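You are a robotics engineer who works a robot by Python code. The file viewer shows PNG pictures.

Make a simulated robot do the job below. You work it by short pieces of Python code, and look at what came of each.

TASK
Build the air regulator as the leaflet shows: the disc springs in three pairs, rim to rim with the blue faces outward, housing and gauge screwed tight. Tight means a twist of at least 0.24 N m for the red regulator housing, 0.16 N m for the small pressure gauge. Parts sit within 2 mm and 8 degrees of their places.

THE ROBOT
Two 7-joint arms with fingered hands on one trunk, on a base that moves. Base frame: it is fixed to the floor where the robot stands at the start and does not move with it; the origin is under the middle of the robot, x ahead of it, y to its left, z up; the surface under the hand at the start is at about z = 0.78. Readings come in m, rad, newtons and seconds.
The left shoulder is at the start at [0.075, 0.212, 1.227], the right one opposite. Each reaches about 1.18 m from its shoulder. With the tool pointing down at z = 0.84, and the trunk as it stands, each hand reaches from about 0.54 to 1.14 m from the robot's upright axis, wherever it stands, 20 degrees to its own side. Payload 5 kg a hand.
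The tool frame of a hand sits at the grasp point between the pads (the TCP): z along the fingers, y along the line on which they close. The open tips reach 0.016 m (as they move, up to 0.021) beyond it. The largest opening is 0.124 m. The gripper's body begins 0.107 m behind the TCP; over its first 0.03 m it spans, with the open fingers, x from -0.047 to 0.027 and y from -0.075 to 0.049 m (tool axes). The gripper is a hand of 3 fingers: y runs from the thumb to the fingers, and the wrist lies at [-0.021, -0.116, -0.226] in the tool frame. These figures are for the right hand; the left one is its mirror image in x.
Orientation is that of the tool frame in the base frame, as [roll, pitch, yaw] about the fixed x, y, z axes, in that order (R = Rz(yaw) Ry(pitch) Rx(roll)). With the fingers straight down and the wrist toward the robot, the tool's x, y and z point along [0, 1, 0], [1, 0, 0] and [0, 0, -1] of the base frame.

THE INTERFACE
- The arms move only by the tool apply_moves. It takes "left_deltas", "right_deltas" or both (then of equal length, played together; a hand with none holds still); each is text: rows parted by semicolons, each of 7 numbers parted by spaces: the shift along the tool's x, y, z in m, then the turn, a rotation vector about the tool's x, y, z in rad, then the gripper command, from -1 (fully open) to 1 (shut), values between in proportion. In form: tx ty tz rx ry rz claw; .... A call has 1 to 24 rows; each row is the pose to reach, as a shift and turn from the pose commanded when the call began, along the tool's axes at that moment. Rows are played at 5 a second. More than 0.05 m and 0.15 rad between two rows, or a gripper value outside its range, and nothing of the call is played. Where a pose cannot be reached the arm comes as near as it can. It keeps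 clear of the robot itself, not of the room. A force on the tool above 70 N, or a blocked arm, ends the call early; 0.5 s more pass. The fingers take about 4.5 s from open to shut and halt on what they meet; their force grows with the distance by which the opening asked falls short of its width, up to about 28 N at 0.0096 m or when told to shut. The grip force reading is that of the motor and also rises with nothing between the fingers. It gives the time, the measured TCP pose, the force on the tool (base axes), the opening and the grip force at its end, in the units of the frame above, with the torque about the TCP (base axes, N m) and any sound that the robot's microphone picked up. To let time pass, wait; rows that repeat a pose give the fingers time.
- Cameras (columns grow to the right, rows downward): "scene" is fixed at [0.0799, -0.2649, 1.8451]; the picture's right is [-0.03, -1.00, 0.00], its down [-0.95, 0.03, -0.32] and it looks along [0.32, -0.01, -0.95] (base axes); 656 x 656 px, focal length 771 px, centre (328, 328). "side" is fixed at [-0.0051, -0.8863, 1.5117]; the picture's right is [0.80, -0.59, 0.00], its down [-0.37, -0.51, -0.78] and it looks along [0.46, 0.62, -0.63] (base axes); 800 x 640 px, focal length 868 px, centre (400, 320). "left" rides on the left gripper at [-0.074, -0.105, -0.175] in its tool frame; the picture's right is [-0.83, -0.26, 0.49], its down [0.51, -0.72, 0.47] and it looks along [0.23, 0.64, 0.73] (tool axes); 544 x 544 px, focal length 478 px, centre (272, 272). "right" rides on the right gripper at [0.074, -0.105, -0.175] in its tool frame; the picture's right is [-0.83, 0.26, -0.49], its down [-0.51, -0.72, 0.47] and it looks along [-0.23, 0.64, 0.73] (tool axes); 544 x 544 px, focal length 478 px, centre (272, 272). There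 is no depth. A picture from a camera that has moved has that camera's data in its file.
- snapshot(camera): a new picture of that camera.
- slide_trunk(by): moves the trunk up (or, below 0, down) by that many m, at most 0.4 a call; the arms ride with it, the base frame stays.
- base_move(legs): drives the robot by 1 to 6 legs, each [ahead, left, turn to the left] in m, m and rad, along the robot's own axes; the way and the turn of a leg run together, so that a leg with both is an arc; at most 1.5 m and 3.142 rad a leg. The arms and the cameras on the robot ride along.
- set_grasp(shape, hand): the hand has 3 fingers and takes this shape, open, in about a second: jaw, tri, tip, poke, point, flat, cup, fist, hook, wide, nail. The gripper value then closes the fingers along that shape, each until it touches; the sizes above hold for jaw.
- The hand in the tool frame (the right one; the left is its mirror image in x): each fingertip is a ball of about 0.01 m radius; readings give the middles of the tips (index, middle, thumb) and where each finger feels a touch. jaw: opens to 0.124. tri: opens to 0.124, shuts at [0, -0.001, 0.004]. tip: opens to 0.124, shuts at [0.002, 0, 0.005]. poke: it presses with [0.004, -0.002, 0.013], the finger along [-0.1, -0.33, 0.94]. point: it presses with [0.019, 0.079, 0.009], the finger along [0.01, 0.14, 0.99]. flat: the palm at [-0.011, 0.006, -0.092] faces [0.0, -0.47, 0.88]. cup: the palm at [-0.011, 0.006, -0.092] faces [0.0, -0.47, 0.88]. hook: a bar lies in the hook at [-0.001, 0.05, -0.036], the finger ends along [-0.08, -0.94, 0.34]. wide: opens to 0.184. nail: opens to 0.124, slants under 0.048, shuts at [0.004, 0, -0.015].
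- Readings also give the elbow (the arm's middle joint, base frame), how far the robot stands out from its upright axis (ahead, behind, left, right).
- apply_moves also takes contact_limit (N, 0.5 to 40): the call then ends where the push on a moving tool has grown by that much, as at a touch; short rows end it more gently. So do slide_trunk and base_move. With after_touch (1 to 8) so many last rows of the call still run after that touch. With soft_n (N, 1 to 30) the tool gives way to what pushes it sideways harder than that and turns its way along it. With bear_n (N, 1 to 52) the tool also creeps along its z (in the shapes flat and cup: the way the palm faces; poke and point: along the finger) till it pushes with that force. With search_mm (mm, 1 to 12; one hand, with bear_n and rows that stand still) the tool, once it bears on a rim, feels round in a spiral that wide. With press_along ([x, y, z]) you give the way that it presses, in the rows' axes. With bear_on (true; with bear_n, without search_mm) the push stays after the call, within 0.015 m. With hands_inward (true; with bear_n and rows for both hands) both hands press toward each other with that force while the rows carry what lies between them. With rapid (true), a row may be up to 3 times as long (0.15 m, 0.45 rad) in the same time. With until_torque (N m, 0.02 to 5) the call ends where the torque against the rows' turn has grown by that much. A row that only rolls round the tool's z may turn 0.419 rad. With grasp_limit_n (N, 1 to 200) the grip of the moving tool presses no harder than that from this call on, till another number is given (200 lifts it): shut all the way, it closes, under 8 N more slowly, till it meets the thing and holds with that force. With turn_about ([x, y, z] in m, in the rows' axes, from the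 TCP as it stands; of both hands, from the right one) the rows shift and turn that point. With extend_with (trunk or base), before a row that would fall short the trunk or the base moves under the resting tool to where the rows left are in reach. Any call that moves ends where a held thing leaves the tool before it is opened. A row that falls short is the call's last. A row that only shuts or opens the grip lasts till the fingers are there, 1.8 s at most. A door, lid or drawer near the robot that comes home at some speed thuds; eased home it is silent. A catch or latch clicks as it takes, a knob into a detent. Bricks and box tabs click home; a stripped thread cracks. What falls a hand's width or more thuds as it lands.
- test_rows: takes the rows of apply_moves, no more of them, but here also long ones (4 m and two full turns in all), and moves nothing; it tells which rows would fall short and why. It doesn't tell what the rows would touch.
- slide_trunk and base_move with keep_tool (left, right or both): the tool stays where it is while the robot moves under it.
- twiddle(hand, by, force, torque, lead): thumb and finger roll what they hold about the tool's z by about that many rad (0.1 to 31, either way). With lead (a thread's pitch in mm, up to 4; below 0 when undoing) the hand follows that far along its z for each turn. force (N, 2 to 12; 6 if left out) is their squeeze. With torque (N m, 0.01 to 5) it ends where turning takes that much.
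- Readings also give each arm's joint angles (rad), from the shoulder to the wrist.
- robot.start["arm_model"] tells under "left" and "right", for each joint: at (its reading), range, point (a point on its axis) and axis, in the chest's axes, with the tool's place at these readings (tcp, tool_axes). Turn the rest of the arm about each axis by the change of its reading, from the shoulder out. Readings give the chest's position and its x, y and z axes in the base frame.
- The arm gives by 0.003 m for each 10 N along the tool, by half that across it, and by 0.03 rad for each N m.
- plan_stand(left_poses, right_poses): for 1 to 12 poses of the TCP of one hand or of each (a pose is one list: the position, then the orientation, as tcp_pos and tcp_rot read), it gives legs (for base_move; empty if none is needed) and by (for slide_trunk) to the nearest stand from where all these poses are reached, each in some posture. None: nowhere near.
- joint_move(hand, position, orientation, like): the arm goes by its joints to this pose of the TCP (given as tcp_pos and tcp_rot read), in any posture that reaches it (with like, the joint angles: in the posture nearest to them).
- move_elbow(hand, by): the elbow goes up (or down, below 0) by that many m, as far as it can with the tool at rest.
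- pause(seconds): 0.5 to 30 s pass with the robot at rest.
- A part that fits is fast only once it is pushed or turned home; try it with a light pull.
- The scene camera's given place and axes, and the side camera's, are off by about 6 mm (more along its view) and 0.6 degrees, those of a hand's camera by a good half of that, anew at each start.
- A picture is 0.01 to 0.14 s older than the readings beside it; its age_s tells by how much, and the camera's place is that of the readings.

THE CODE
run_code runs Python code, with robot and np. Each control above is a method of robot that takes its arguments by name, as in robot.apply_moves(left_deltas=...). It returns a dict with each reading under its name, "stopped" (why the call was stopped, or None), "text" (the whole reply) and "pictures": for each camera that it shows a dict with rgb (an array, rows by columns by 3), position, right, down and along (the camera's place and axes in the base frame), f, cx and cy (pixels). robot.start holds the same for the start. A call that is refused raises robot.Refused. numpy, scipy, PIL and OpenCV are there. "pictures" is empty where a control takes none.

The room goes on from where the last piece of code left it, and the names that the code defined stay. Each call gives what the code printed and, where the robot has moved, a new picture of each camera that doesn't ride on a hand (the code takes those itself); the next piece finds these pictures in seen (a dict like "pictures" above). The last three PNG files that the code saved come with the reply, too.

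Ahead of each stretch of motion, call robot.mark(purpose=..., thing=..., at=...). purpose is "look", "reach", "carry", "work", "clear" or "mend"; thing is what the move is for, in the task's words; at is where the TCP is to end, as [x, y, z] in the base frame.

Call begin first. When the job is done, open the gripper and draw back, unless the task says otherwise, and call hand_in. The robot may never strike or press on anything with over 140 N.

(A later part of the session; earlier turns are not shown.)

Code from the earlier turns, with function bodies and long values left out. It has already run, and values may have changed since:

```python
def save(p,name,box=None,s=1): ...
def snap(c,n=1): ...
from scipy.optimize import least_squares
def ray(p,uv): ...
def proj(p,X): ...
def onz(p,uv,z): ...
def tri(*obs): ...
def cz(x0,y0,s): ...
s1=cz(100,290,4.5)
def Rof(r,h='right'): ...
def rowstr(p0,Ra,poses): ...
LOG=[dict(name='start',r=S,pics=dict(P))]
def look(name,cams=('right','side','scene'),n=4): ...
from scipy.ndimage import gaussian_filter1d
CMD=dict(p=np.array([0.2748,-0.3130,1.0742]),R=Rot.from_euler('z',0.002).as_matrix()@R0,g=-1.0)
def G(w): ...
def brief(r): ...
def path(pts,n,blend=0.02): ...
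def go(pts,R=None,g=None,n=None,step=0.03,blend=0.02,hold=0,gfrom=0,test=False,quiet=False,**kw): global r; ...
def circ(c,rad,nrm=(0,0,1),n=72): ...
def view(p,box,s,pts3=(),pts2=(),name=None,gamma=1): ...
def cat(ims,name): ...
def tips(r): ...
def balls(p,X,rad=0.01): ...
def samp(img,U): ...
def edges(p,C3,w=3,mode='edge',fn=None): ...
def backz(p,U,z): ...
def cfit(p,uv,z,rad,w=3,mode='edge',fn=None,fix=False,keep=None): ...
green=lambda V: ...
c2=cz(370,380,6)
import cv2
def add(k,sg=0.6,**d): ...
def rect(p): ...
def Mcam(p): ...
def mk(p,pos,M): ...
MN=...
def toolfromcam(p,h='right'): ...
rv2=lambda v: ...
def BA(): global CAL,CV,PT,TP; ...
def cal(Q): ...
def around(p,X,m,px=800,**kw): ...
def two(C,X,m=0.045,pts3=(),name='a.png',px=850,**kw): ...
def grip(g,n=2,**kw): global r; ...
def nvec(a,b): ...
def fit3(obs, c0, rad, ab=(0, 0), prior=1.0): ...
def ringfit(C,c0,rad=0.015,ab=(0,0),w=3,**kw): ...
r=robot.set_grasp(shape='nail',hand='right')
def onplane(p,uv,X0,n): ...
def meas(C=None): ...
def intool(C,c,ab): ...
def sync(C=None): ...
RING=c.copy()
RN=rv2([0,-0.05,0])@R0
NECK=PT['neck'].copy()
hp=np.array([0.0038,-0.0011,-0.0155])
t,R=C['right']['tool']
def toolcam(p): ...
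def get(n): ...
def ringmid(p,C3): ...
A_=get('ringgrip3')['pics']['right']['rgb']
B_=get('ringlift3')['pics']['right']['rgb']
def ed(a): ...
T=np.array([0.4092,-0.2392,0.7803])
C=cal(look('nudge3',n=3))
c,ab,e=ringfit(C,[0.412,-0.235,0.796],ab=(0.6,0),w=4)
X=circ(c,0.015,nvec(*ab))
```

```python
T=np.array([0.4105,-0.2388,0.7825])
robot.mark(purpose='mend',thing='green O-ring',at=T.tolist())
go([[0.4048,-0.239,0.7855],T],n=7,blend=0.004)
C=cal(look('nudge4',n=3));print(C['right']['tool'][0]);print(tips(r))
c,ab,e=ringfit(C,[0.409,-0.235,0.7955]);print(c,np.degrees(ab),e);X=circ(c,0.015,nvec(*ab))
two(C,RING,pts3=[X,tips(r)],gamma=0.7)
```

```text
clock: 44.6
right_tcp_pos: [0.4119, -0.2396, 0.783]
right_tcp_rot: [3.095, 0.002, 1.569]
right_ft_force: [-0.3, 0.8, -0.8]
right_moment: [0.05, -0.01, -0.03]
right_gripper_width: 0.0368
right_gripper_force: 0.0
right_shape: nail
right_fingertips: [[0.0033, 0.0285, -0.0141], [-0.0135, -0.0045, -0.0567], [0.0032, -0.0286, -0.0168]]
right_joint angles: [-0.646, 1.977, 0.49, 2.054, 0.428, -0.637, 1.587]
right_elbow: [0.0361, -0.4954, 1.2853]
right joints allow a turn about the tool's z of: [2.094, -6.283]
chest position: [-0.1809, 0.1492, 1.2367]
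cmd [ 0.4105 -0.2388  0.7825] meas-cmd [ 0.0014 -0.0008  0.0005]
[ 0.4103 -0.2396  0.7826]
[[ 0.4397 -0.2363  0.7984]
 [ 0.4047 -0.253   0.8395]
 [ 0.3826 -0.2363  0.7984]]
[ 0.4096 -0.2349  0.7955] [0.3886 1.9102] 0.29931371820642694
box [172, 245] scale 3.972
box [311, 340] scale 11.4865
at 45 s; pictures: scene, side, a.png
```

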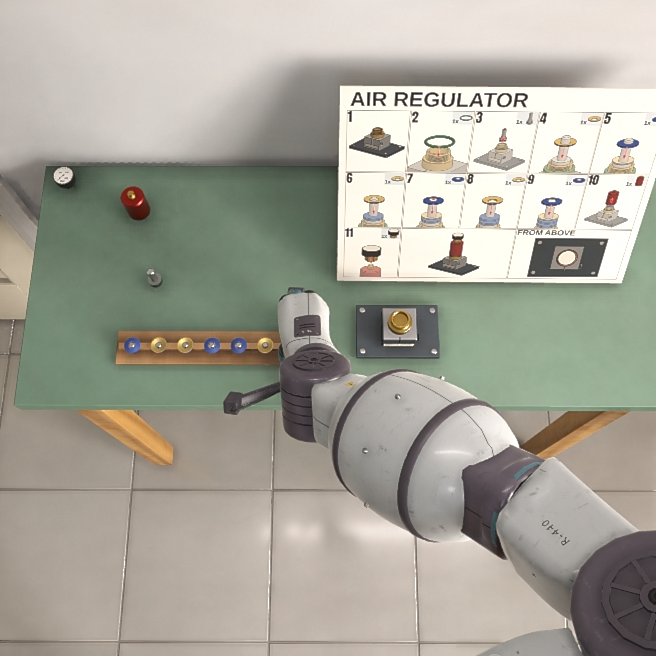

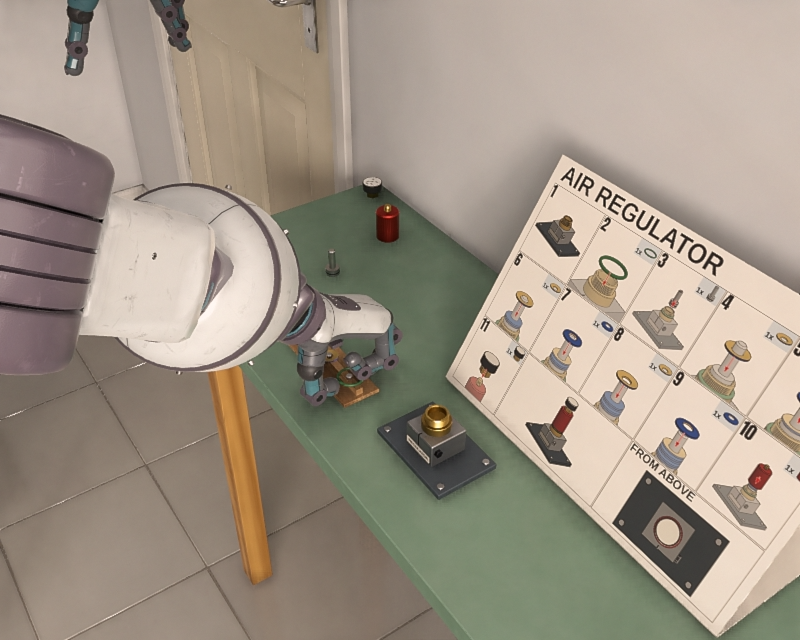

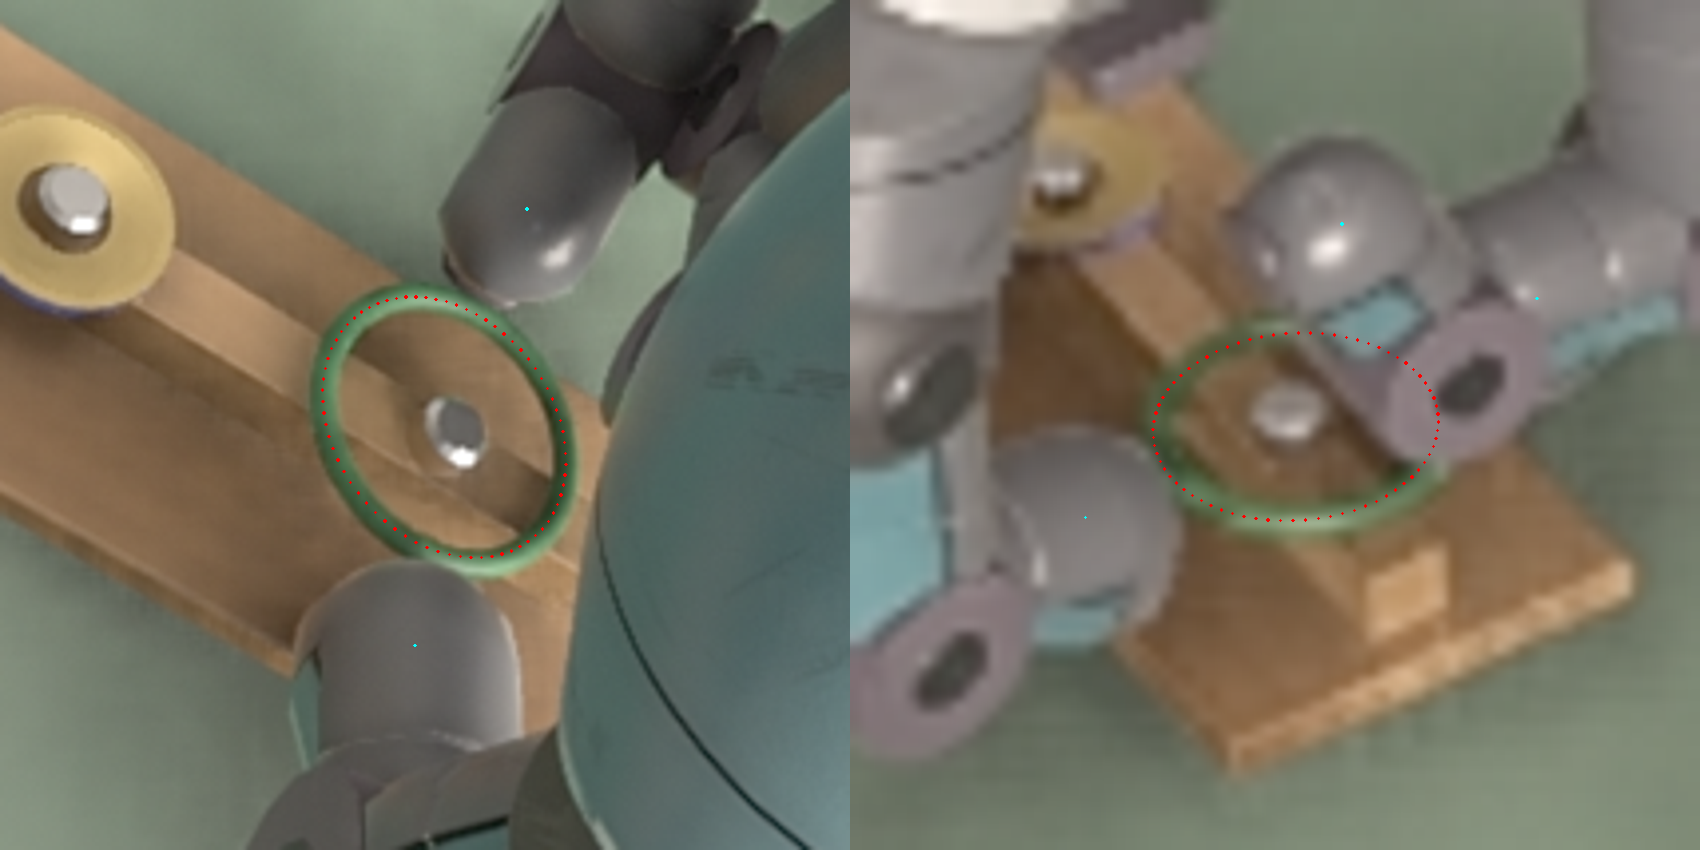

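```python
def ringtool(p,c=(0.004,-0.0015,-0.016)):
    p=toolcam(p);c=np.array(c);ab=np.array([0,-0.05])
    for it in range(3):
        E,w=ringmid(p,circ(c,0.0151,nvec(*ab),200));c,ab,e=fit3([(p,E)],c,0.0151,ab)
    return c,np.degrees(ab).round(2),round(e,2),proj(p,c).round(2)
print(ringtool(C['right'],(0.004,-0.0015,-0.0135)))
RING=c.copy()
T=np.array([0.4110,-0.2385,0.7802])
robot.mark(purpose='reach',thing='green O-ring',at=T.tolist())
go([T],n=2,quiet=True)
def st():
    print(r['clock'],r['right_gripper_width'],r['right_gripper_force'],r['right_fingertips'],r.get('right_touch'),r.get('right_mean force'),r['stopped'])
grip(1,1,grasp_limit_n=5);print(ringtool(snap('right')))
go([T+[0,0,0.003]],n=2,quiet=True);st();print(ringtool(snap('right')))
for i in range(6):
    if r['stopped']:break
    r=robot.pause(seconds=0.5);st();p=snap('right');print(ringtool(p))
C=cal(look('ringgrip4',n=1))
two(C,RING,pts3=[tips(r)],gamma=0.7)
```

```text
(array([ 0.0049, -0.0011, -0.0141]), array([-0.28, -2.7 ]), np.float64(0.1), array([285.18, 352.24]))
cmd [ 0.411  -0.2385  0.7802] meas-cmd [ 0.0009 -0.0008  0.0001]
clock: 46.4
right_tcp_pos: [0.4118, -0.2393, 0.7802]
right_tcp_rot: [3.095, 0.002, 1.569]
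right_ft_force: [-0.1, 0.6, 0.3]
right_mean force: [-0.27, 0.04, 0.17]
right_moment: [0.0, 0.01, 0.0]
right_gripper_width: 0.0289
right_gripper_force: 5.2
right_shape: nail
right_fingertips: [[0.0045, 0.0231, -0.0141], [-0.0137, -0.0039, -0.0623], [0.0032, -0.0263, -0.0158]]
right_touch: [[0.0042, 0.0159, -0.0145], -, [0.004, -0.0163, -0.0165]]
right_joint angles: [-0.654, 1.981, 0.494, 2.053, 0.422, -0.637, 1.593]
right_elbow: [0.0374, -0.4929, 1.2801]
right joints allow a turn about the tool's z of: [2.094, -6.283]
chest position: [-0.181, 0.1492, 1.2367]
(array([ 0.0039, -0.0015, -0.0163]), array([-0.21, -3.91]), np.float64(0.1), array([289.58, 352.22]))
cmd [ 0.411  -0.2385  0.7832] meas-cmd [-0.0003  0.0002  0.0006]
47.1 0.028 4.6 [[0.0054, 0.0238, -0.014], [-0.0133, -0.0036, -0.0689], [0.0031, -0.0246, -0.0169]] [[0.0035, 0.0156, -0.0134], None, [0.0037, -0.0174, -0.0158]] None None
(array([ 0.004 , -0.0013, -0.016 ]), array([-0.1 , -4.55]), np.float64(0.1), array([288.95, 351.96]))
47.6 0.028 4.9 [[0.0054, 0.0238, -0.014], [-0.0133, -0.0036, -0.0689], [0.0031, -0.0246, -0.0169]] [[0.0041, 0.0171, -0.0137], None, [0.0043, -0.0175, -0.0157]] [-0.07, -0.04, -0.18] None
(array([ 0.004 , -0.0013, -0.016 ]), array([-0.11, -4.65]), np.float64(0.1), array([288.95, 351.95]))
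48.1 0.028 5.3 [[0.0054, 0.0238, -0.014], [-0.0133, -0.0036, -0.0689], [0.0031, -0.0246, -0.0169]] [[0.0041, 0.0155, -0.0143], None, [0.0046, -0.0171, -0.0166]] [-0.32, -0.13, -0.26] None
(array([ 0.0041, -0.0014, -0.016 ]), array([-0.03, -4.65]), np.float64(0.1), array([288.94, 351.95]))
48.6 0.028 5.1 [[0.0054, 0.0238, -0.014], [-0.0133, -0.0036, -0.0689], [0.0031, -0.0246, -0.0169]] [[0.0036, 0.0159, -0.0138], None, [0.0038, -0.0176, -0.0151]] [0.22, 0.14, 0.07] None
(array([ 0.0041, -0.0014, -0.0161]), array([-0.09, -4.69]), np.float64(0.14), array([288.95, 351.96]))
49.1 0.028 5.3 [[0.0054, 0.0238, -0.014], [-0.0133, -0.0036, -0.0689], [0.0031, -0.0246, -0.0169]] [[0.0035, 0.0163, -0.0145], None, [0.0047, -0.017, -0.016]] [0.05, 0.37, 0.18] None
(array([ 0.0041, -0.0013, -0.0161]), array([-0.11, -4.72]), np.float64(0.1), array([288.95, 351.93]))
49.7 0.028 5.7 [[0.0054, 0.0238, -0.014], [-0.0133, -0.0036, -0.0689], [0.0031, -0.0246, -0.0169]] [[0.0039, 0.0155, -0.0137], None, [0.0035, -0.0167, -0.0162]] [-0.1, 0.06, 0.08] None
(array([ 0.004 , -0.0012, -0.0159]), array([-0.21, -4.71]), np.float64(0.1), array([288.94, 351.94]))
50.2 0.028 4.8 [[0.0054, 0.0238, -0.014], [-0.0133, -0.0036, -0.0689], [0.0031, -0.0246, -0.0169]] [[0.0037, 0.0154, -0.0138], None, [0.0043, -0.0173, -0.0161]] [0.07, -0.26, 0.11] None
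(array([ 0.0041, -0.0014, -0.016 ]), array([-0.09, -4.68]), np.float64(0.1), array([288.94, 351.96]))
box [181, 253] scale 4.0094
box [313, 340] scale 11.4865
at 50 s; pictures: scene, side, a.png
```

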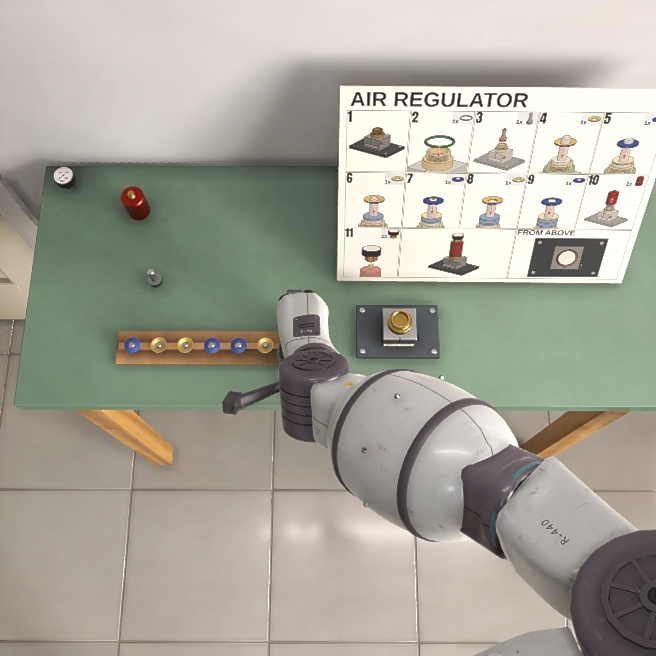

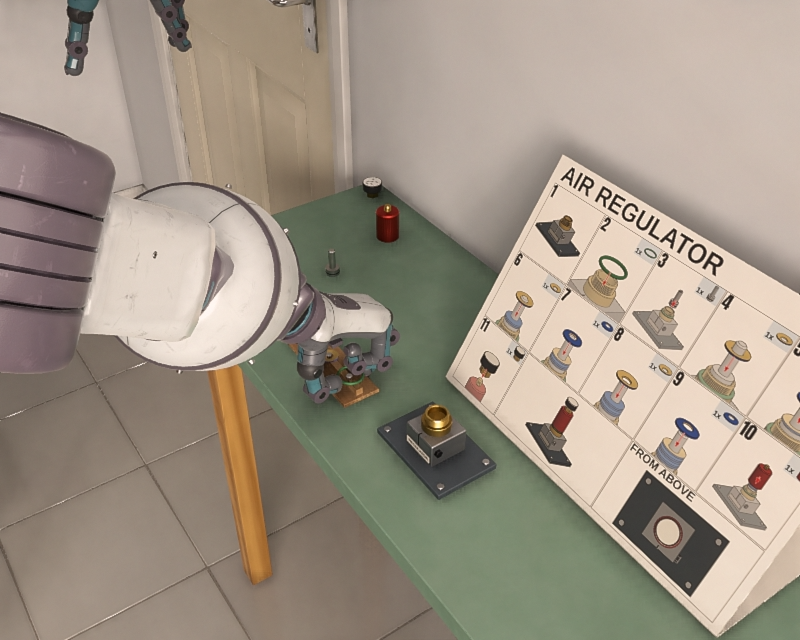

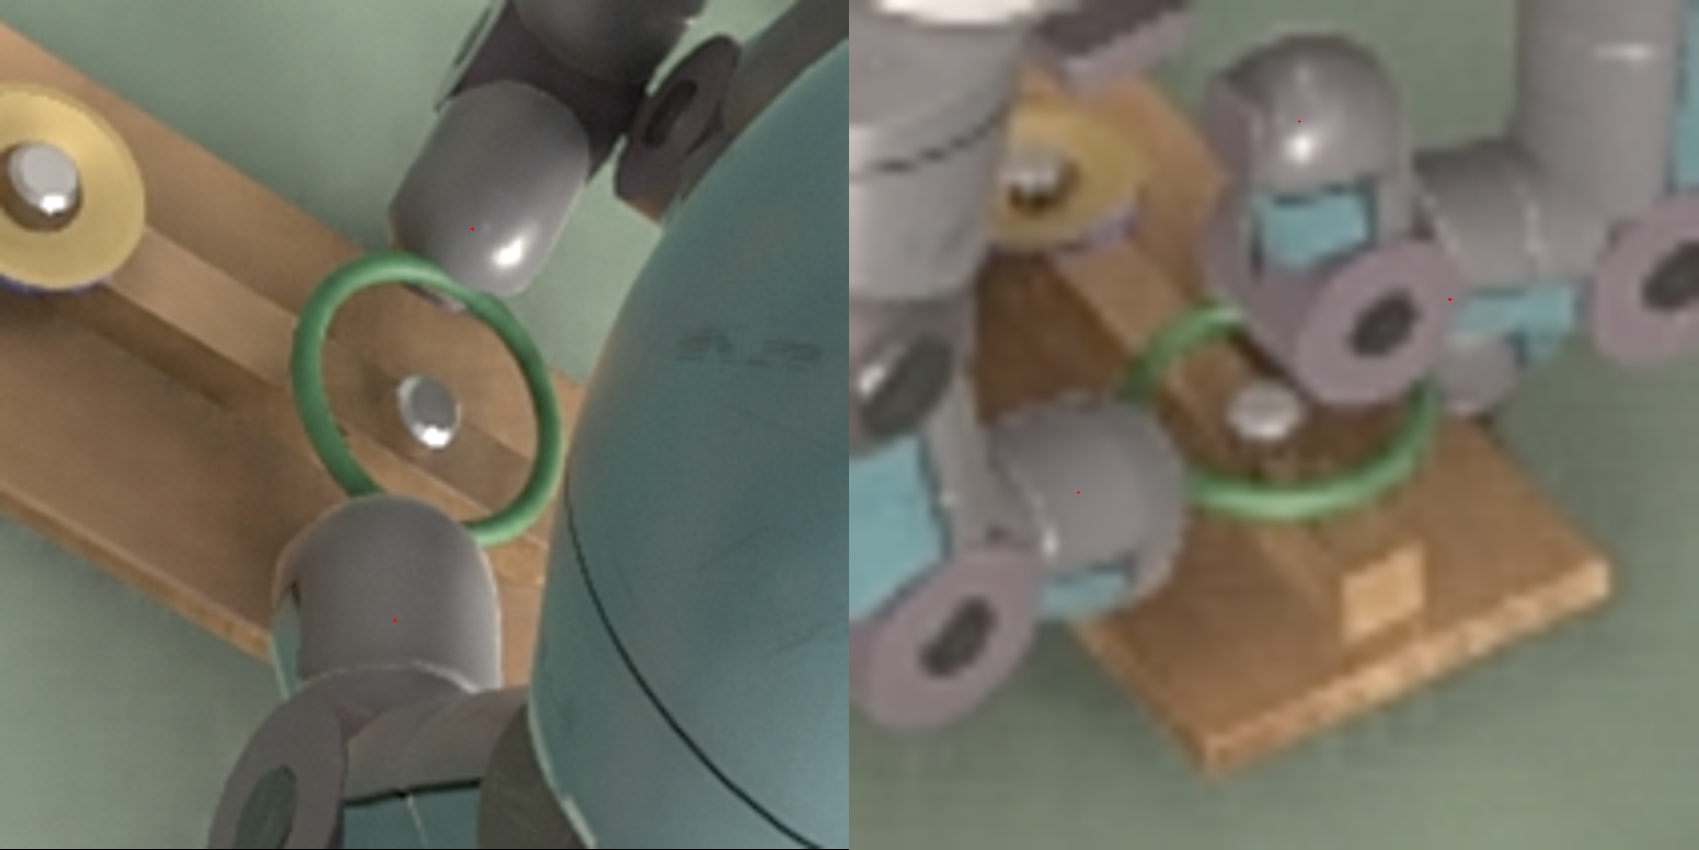

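```python
hp=np.array([0.0040,-0.0013,-0.0156])
T=NECK+[0,0,0.006]-RN@hp
robot.mark(purpose='carry',thing='green O-ring',at=T.tolist())
go([CMD['p']+[0,0,0.02],CMD['p']+[0.002,-0.012,0.045]],step=0.007,quiet=True);st();print(ringtool(snap('right')))
if r['stopped']: sync()
```

```text
cmd [ 0.413  -0.2505  0.8282] meas-cmd [ 0.001  -0.0013  0.0003]
52.2 0.028 5.5 [[0.0054, 0.0238, -0.014], [-0.0133, -0.0036, -0.0689], [0.0031, -0.0246, -0.0169]] [[0.0036, 0.0165, -0.0134], None, [0.0039, -0.0165, -0.0161]] None None
(array([ 0.0043, -0.0024, -0.0177]), array([-1.1 , -5.91]), np.float64(0.15), array([289.81, 352.49]))
at 52 s; pictures: scene, side
```

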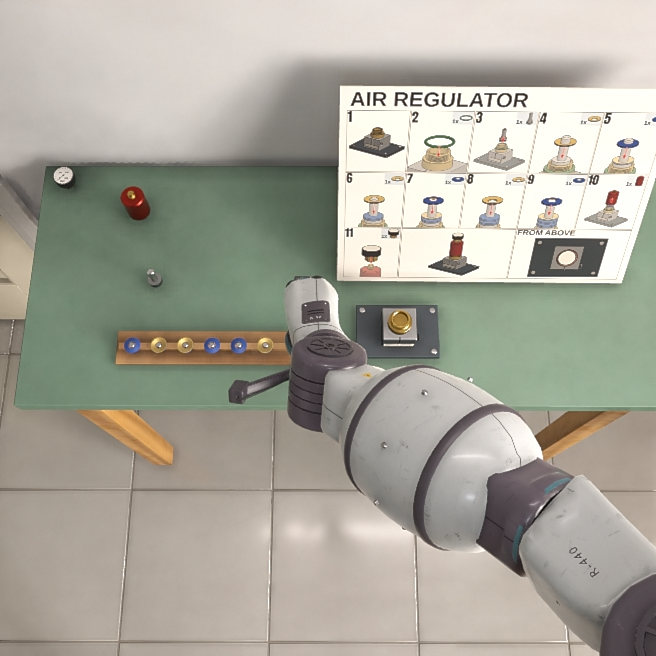

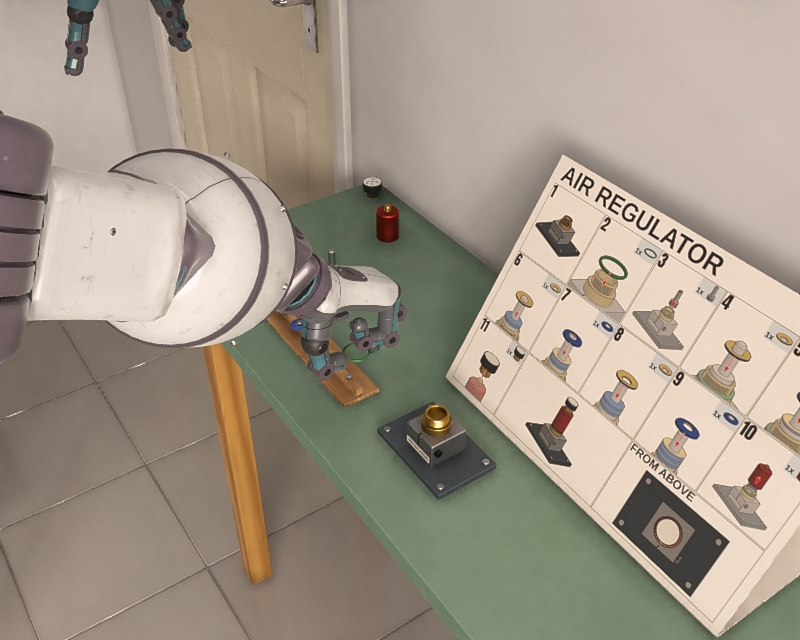

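```python
A_=get('ringgrip4')['pics']['right']['rgb'];B_=snap('right')['rgb']
i1=view(dict(rgb=np.stack([ed(A_),ed(B_),ed(B_)],-1)*0.9),(220,270,350,420),6)
go([[0.420,-0.30,0.843],T+[0,0,0.014],T],n=22,blend=0.012,quiet=True);st()
C=cal(look('ringover',n=3));t,R=C['right']['tool'];print(t)
if r['stopped']: sync(C)
print(ringtool(C['right']))
B_=C['right']['rgb'];cat([i1,view(dict(rgb=np.stack([ed(A_),ed(B_),ed(B_)],-1)*0.9),(220,270,350,420),6)],'b.png')
X=circ(t+R@hp,0.015)
two(C,NECK,m=0.035,pts3=[X,circ(NECK,0.010)],gamma=0.7)
```

```text
cmd [ 0.4303 -0.3825  0.8295] meas-cmd [0.001  0.0001 0.0004]
56.9 0.028 5.1 [[0.0054, 0.0238, -0.014], [-0.0133, -0.0036, -0.0689], [0.0031, -0.0246, -0.0169]] [[0.0036, 0.0156, -0.0145], None, [0.0047, -0.0163, -0.0153]] None None
[ 0.4292 -0.3816  0.83  ]
(array([ 0.0042, -0.0018, -0.0168]), array([-1.04, -5.29]), np.float64(0.1), array([289.28, 352.02]))
box [202, 276] scale 5.2469
box [405, 381] scale 13.2812
at 57 s; pictures: scene, side, b.png, a.png
```

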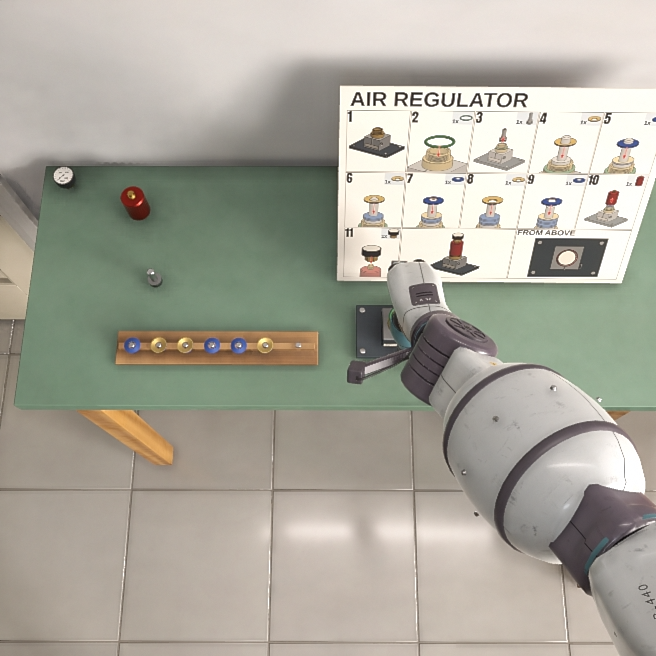

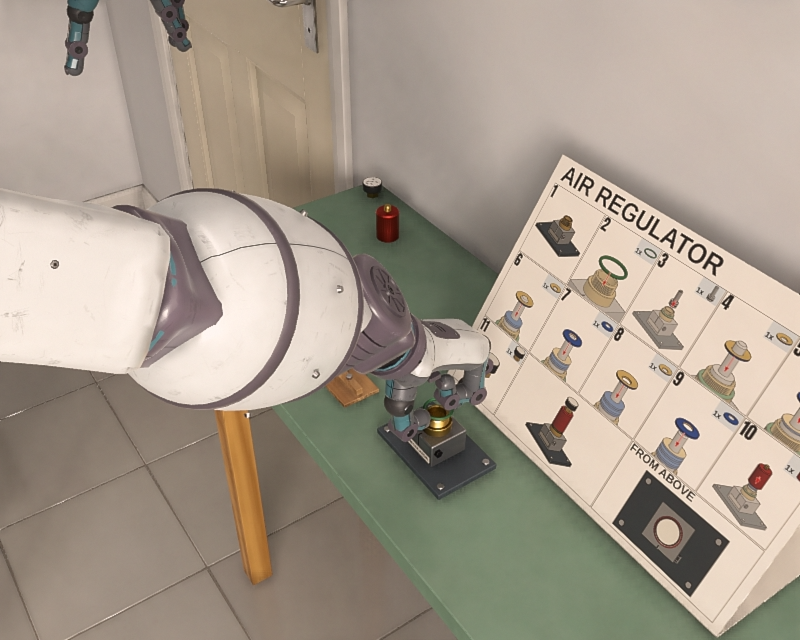

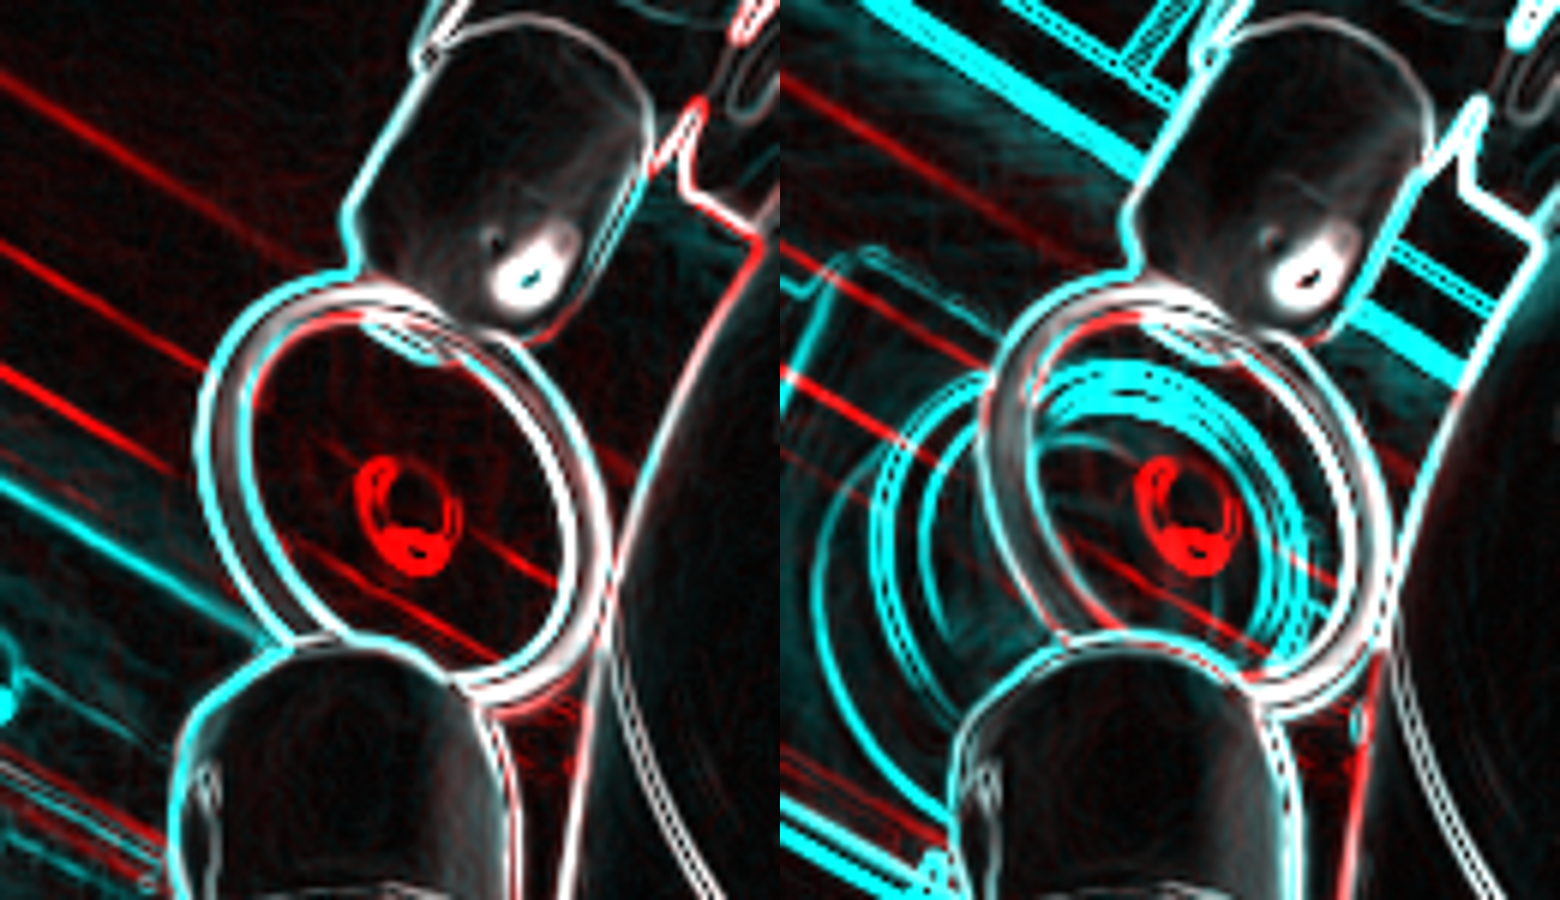

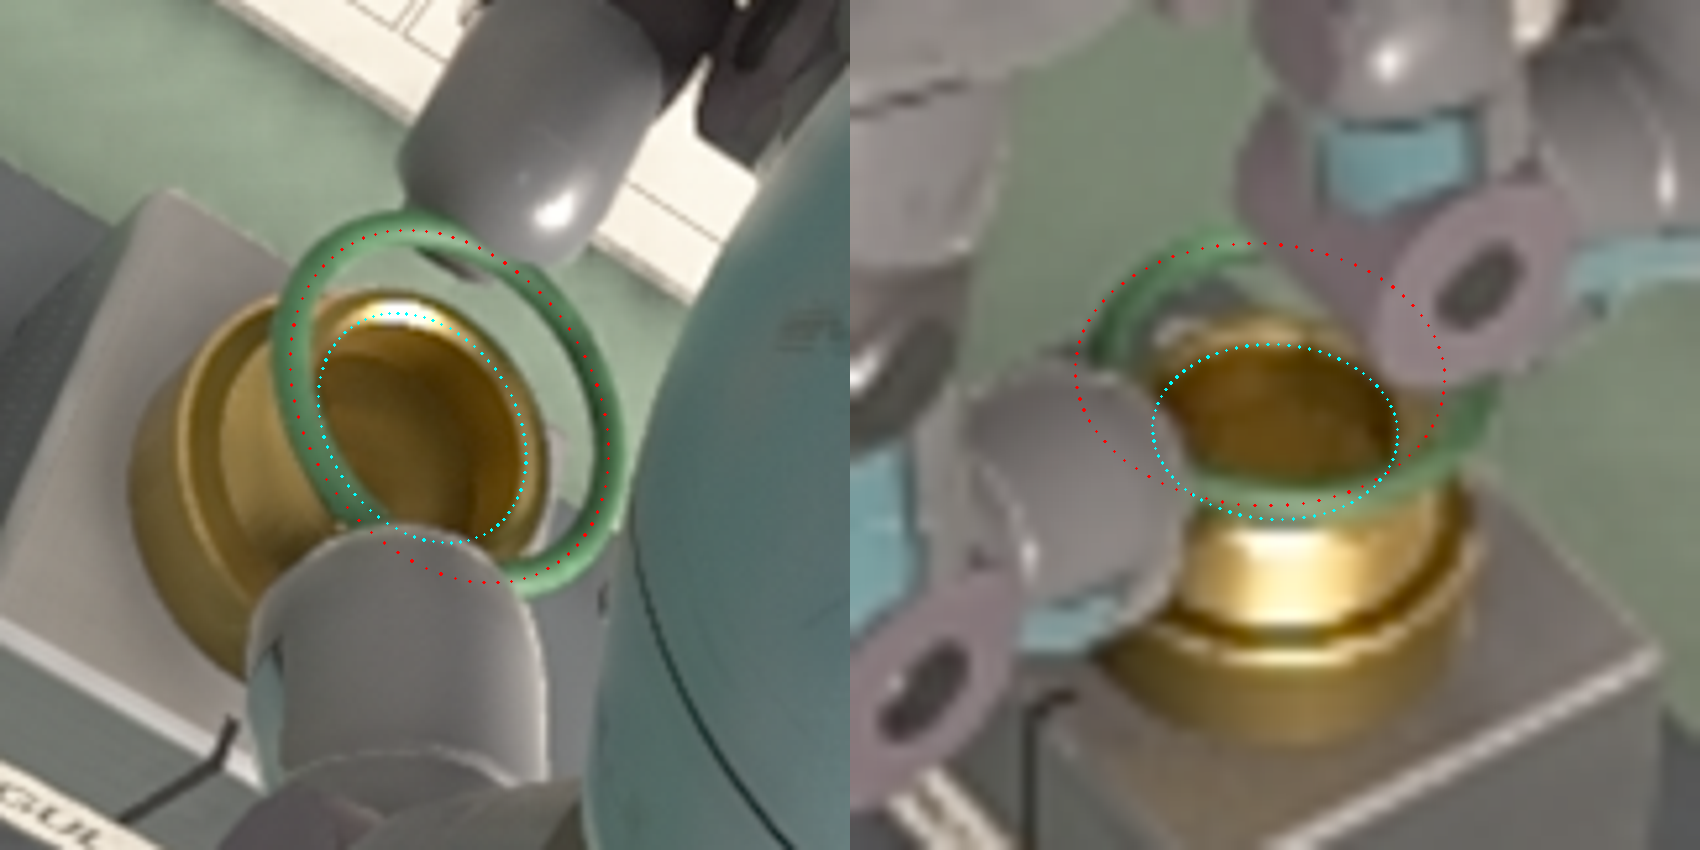

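```python
def shiftcam(p,X,duv):
    # move the camera across its view so that X projects duv further
    z=(np.asarray(X)-p['position'])@p['along'];d=-(p['right']*duv[0]+p['down']*duv[1])*z/p['f']
    v=np.asarray(X)-p['position'];v/=np.linalg.norm(v);d=d-v*(d@v)
    q=mk(p,p['position']+d,Mcam(p))
    if 'tool' in p:q['tool']=(p['tool'][0]+d,p['tool'][1])
    return q
def rz(p,uvs,c):
    def f(q): return np.linalg.norm(backz(p,np.array(uvs),q[1])[:,:2]-c[:2],axis=1)-q[0]
    s=least_squares(f,[0.015,0.83],x_scale=1e-3);return s.x,np.abs(s.fun).max()
ra=cz(202,276,5.2469);sa=cz(405-850/13.2812,381,13.2812)
print('side collar bottom',rz(C['side'],[sa(1135,695),sa(1200,735),sa(1280,746),sa(1370,728),sa(1440,680)],NECK))
print('side collar top',rz(C['side'],[sa(1205,645),sa(1280,657),sa(1370,642),sa(1440,595),sa(1478,535)],NECK))
print('side neck base',rz(C['side'],[sa(1210,622),sa(1280,634),sa(1350,620),sa(1410,578),sa(1437,520)],NECK))
print('r2 collar bottom',rz(CV['r2'],[c2(338,450),c2(350,540),c2(392,622),c2(440,672),c2(490,692)],NECK))
print('r2 collar top',rz(CV['r2'],[c2(450,332),c2(414,400),c2(428,520),c2(485,625),c2(565,680)],NECK))
print('r2 top outer',rz(CV['r2'],[c2(580,342),c2(650,380),c2(700,470),c2(710,550),c2(680,615)],NECK))
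def cxy(p,uvs,z):
    X=backz(p,np.array(uvs),z);s=least_squares(lambda q:np.linalg.norm(X[:,:2]-q[:2],axis=1)-q[2],[*NECK[:2],0.015],x_scale=1e-3);return s.x
u=ra(219,761);Xm,e=tri((CV['r2'],c2(441,753)),(C['side'],sa(1031,713)),(CV['scene'],s1(1349,224)));print('mark',Xm,e,u-proj(C['right'],Xm))
pr=shiftcam(C['right'],Xm,u-proj(C['right'],Xm));print(pr['tool'][0])
print('collar bottom',rz(pr,[ra(150,400),ra(130,480),ra(145,570),ra(190,640),ra(235,678)],NECK))
print('collar top',rz(pr,[ra(265,302),ra(205,345),ra(184,430),ra(200,520),ra(238,590)],NECK))
print('neck base',rz(pr,[ra(265,345),ra(230,385),ra(221,440),ra(235,510)],NECK))
print('top outer',rz(pr,[ra(385,290),ra(460,310),ra(520,370),ra(549,450),ra(535,535)],NECK))
C['right']=pr
c,ab,e=ringfit(C,pr['tool'][0]+R@hp);print('ring',c,np.degrees(ab),e,c-NECK,pr['tool'][0]+R@hp-NECK)
two(C,NECK,m=0.035,pts3=[circ(c,0.015,nvec(*ab)),circ(NECK,0.010)],gamma=0.7)
```

```text
side collar bottom (array([0.0162, 0.8192]), np.float64(0.0006832411213263025))
side collar top (array([0.017 , 0.8304]), np.float64(0.00023022790998053835))
side neck base (array([0.0135, 0.8295]), np.float64(0.00021438705086744558))
r2 collar bottom (array([0.0167, 0.8198]), np.float64(8.694923348866873e-05))
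r2 collar top (array([0.0172, 0.8305]), np.float64(0.00020520360971332946))
r2 top outer (array([0.0129, 0.8398]), np.float64(0.00026647172141169156))
mark [ 0.4045 -0.3773  0.8196] [array([ 0.1, -0.5]), array([-0.,  0.]), array([0. , 0.2])] [-0.6536  2.3001]
[ 0.4301 -0.3815  0.8304]
collar bottom (array([0.0176, 0.8207]), np.float64(0.0002206934366256498))
collar top (array([0.0174, 0.8302]), np.float64(0.0004081396264328657))
neck base (array([0.0141, 0.8306]), np.float64(0.0002360050677374867))
top outer (array([0.0125, 0.8399]), np.float64(0.00031569453498177594))
ring [ 0.4292 -0.3778  0.8446] [3.9424 2.7041] 0.33978619827006545 [0.001  0.0007 0.0056] [-0.0002  0.0011  0.0069]
box [201, 278] scale 5.2469
box [405, 381] scale 13.2812
at 57 s; pictures: a.png
```

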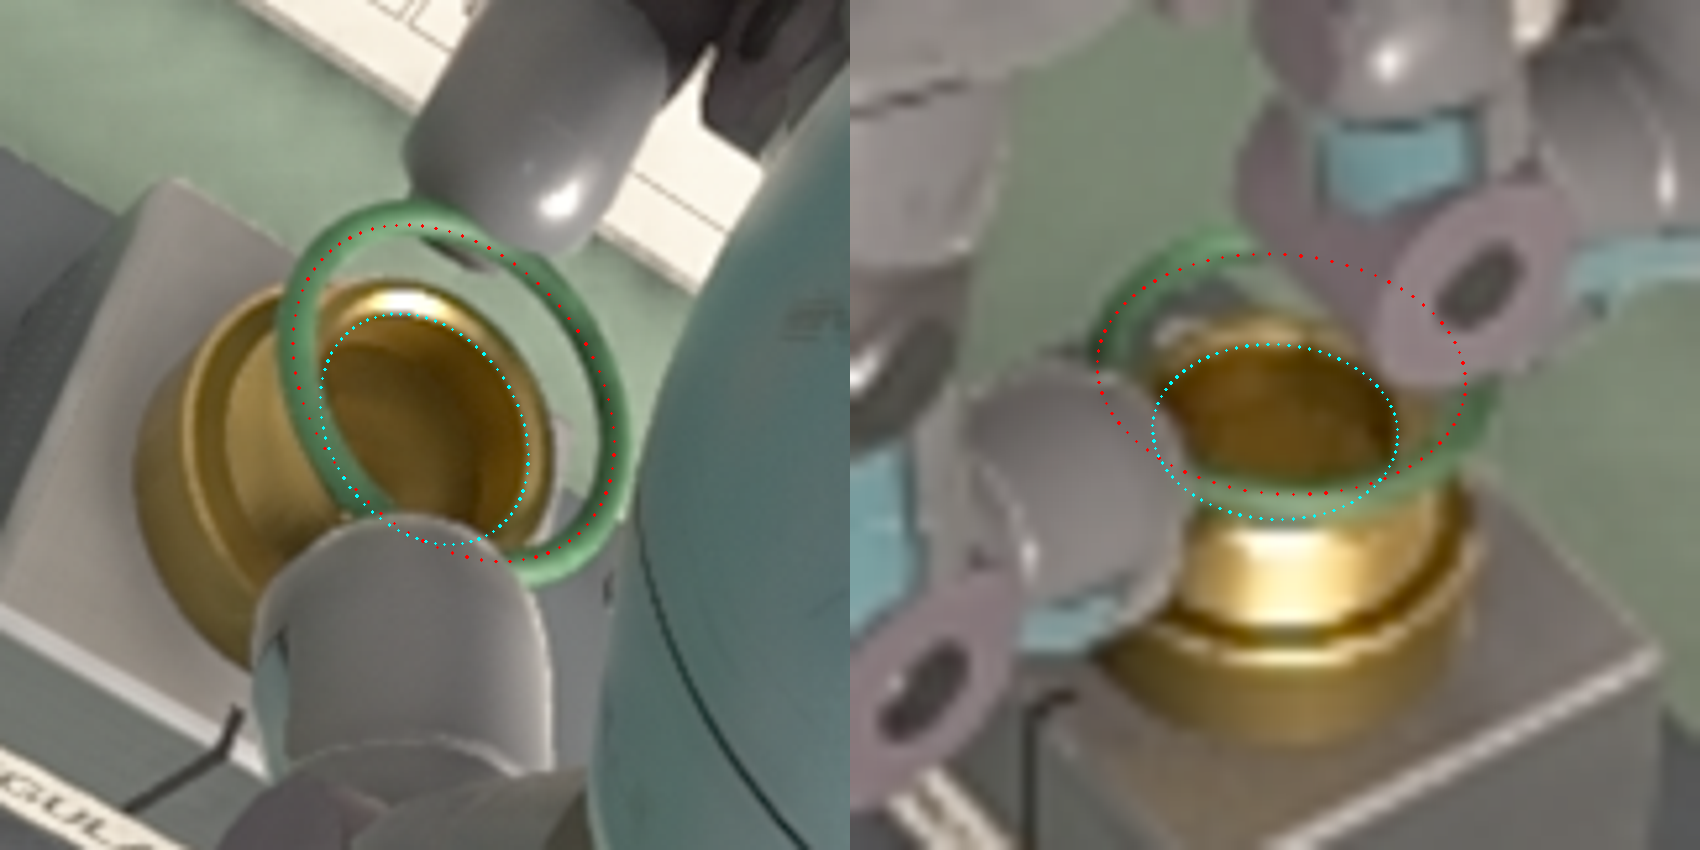

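```python
T=CMD['p']+[-0.0007,-0.0006,-0.0125]
robot.mark(purpose='carry',thing='green O-ring',at=T.tolist())
go([CMD['p']+[-0.0007,-0.0006,-0.002],T],n=12,blend=0.001,contact_limit=4)
C=cal(look('ringon',n=3));t,R=C['right']['tool'];print(t)
if r['stopped']: sync(C)
print(ringtool(C['right']))
c,ab,e=ringfit(C,t+R@hp);print('ring',c,np.degrees(ab),e,c-NECK)
two(C,NECK,m=0.035,pts3=[circ([*NECK[:2],0.832],0.015),circ(NECK,0.010)],gamma=0.7)
```

```text
STOPPED stopped in row 9 (right hand): the force on the tool changed by as much as was asked; the commanded pose now lies on the row's line, as far along as the tool got
clock: 59.1
right_tcp_pos: [0.4306, -0.3812, 0.8246]
right_tcp_rot: [3.095, 0.002, 1.569]
right_ft_force: [0.5, 0.0, 0.8]
right_moment: [-0.04, -0.01, -0.02]
right_gripper_width: 0.028
right_gripper_force: 5.3
right_shape: nail
right_fingertips: [[0.0041, 0.0243, -0.0144], [-0.0133, -0.0036, -0.0689], [0.0031, -0.0246, -0.0169]]
right_touch: [[0.0035, 0.0151, -0.014], -, [0.0033, -0.0166, -0.0139]]
right_joint angles: [-0.269, 1.892, 0.154, 1.869, 0.81, -0.372, 1.126]
right_elbow: [-0.0286, -0.5176, 1.3194]
right joints allow a turn about the tool's z of: [2.793, -6.283]
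chest position: [-0.1811, 0.1493, 1.2362]
stopped in row 9 (right hand): the force on the tool changed by as much as was asked; the commanded pose now lies on the row's line, as far along as the tool got
cmd [ 0.4296 -0.3831  0.817 ] meas-cmd [0.001  0.0019 0.0076]
[ 0.4292 -0.3831  0.8236]
(array([ 0.0037, -0.0014, -0.0159]), array([ 1.81, -4.29]), np.float64(0.14), array([289.44, 352.49]))
ring [ 0.4269 -0.3786  0.8398] [ 2.1623 -0.6149] 0.38884595438397934 [-0.0013 -0.0001  0.0008]
box [205, 267] scale 5.1205
box [405, 381] scale 13.2812
at 59 s; pictures: scene, side, a.png
```

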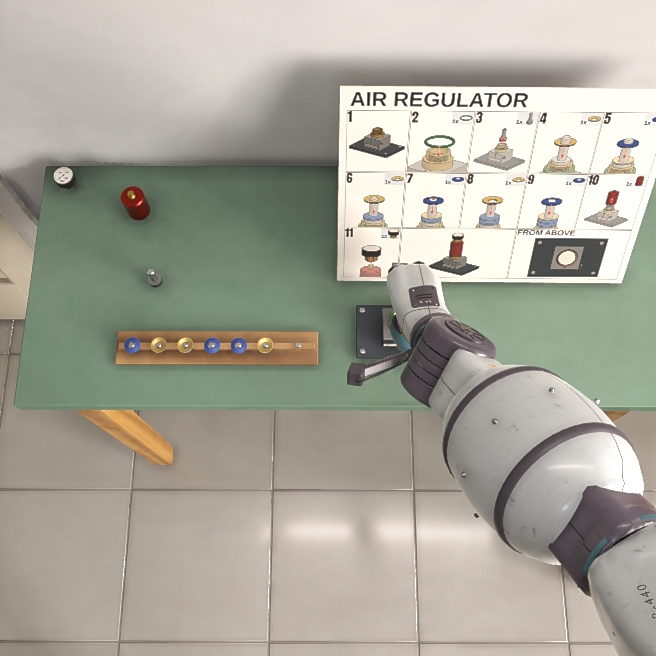

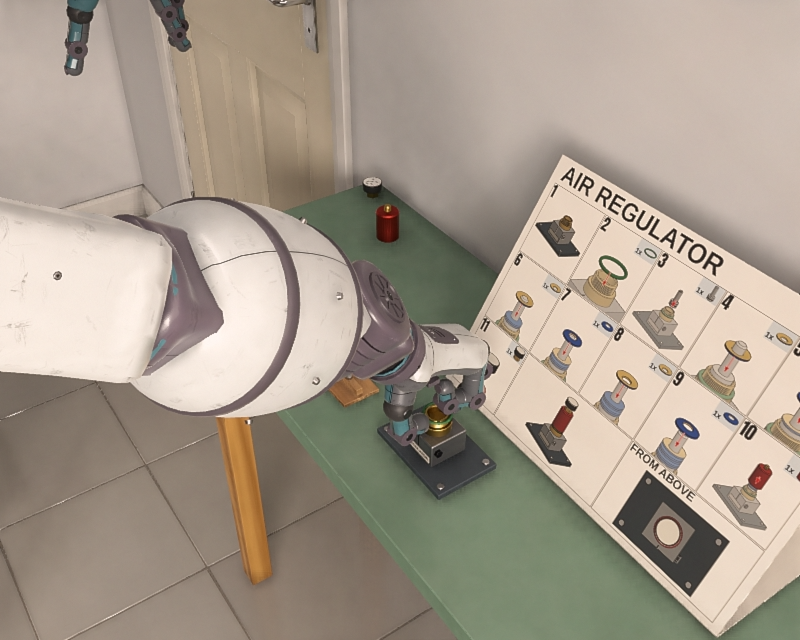

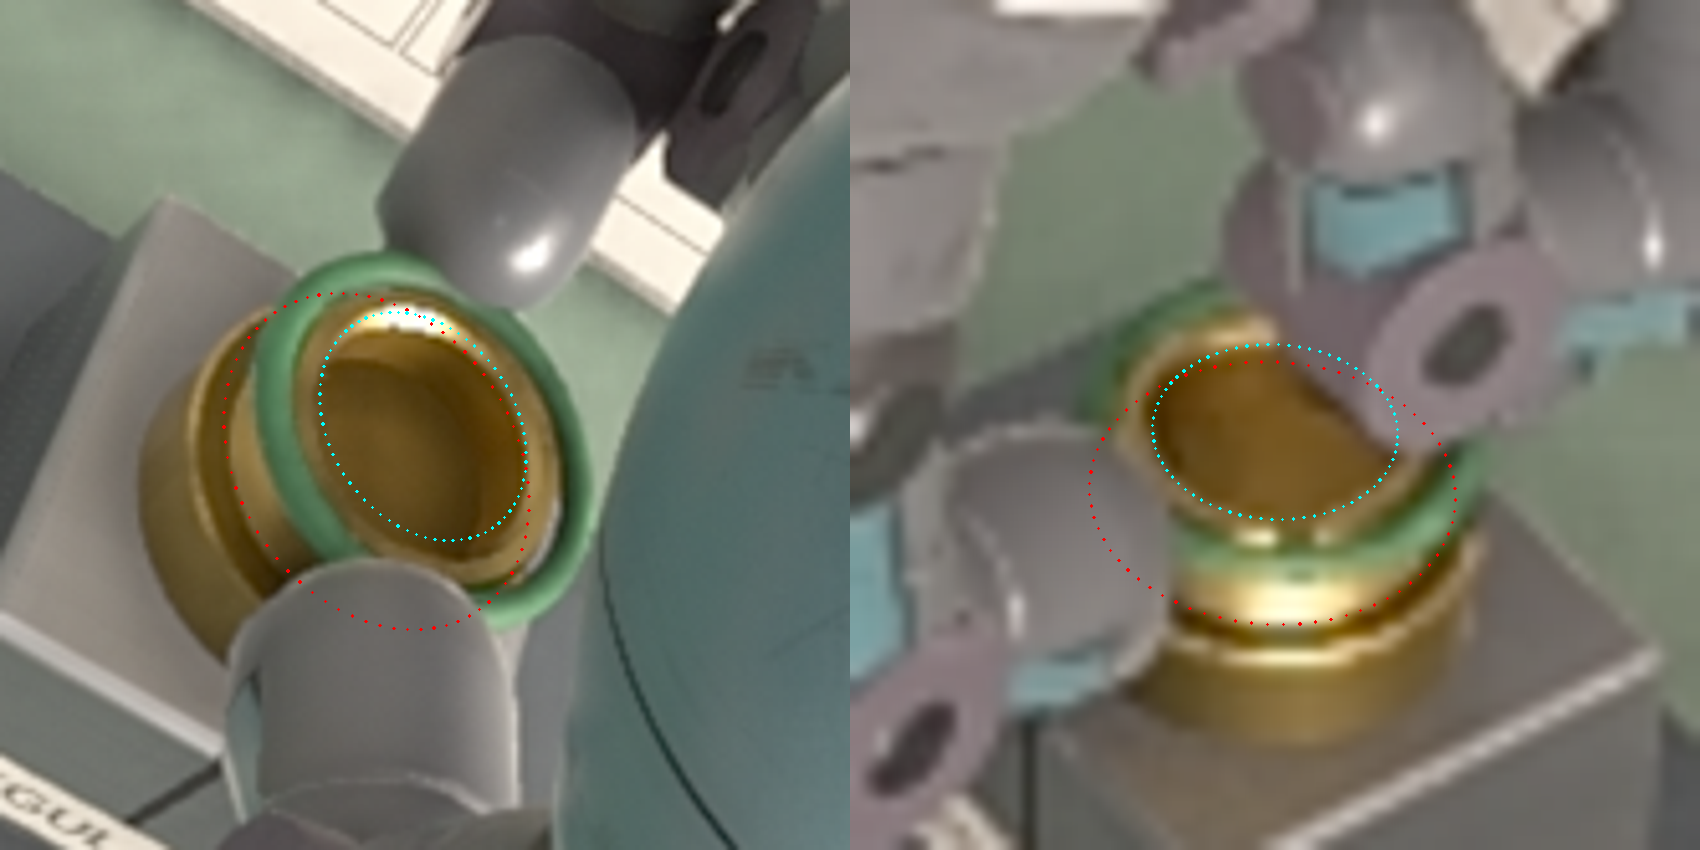

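```python
robot.mark(purpose='clear',thing='green O-ring',at=CMD['p'].tolist())
grip(G(0.040),1)
C=cal(look('ringrel',n=3));t,R=C['right']['tool'];print(t)
c,ab,e=ringfit(C,[*NECK[:2],0.835],w=4);print('ring',c,np.degrees(ab),e,c-NECK)
two(C,NECK,m=0.035,pts3=[circ([*NECK[:2],0.832],0.015),circ(NECK,0.010)],gamma=0.7)
```

```text
clock: 60.5
right_tcp_pos: [0.4287, -0.3829, 0.8231]
right_tcp_rot: [3.095, 0.002, 1.569]
right_ft_force: [-0.4, -0.7, 0.1]
right_mean force: [-0.12, 0.18, 0.32]
right_moment: [-0.01, 0.01, 0.03]
right_gripper_width: 0.0397
right_gripper_force: 0.1
right_shape: nail
right_fingertips: [[0.0032, 0.0295, -0.0144], [-0.013, -0.0039, -0.0577], [0.0031, -0.0305, -0.0172]]
right_joint angles: [-0.274, 1.892, 0.159, 1.868, 0.806, -0.372, 1.127]
right_elbow: [-0.0267, -0.5162, 1.3125]
right joints allow a turn about the tool's z of: [2.793, -6.283]
chest position: [-0.1809, 0.1492, 1.2362]
[ 0.4296 -0.3818  0.8223]
ring [ 0.4282 -0.3787  0.8321] [-3.735  -2.0077] 0.210430690070392 [-0.     -0.0001 -0.0069]
box [209, 268] scale 5.1205
box [405, 381] scale 13.2812
at 61 s; pictures: scene, side, a.png
```

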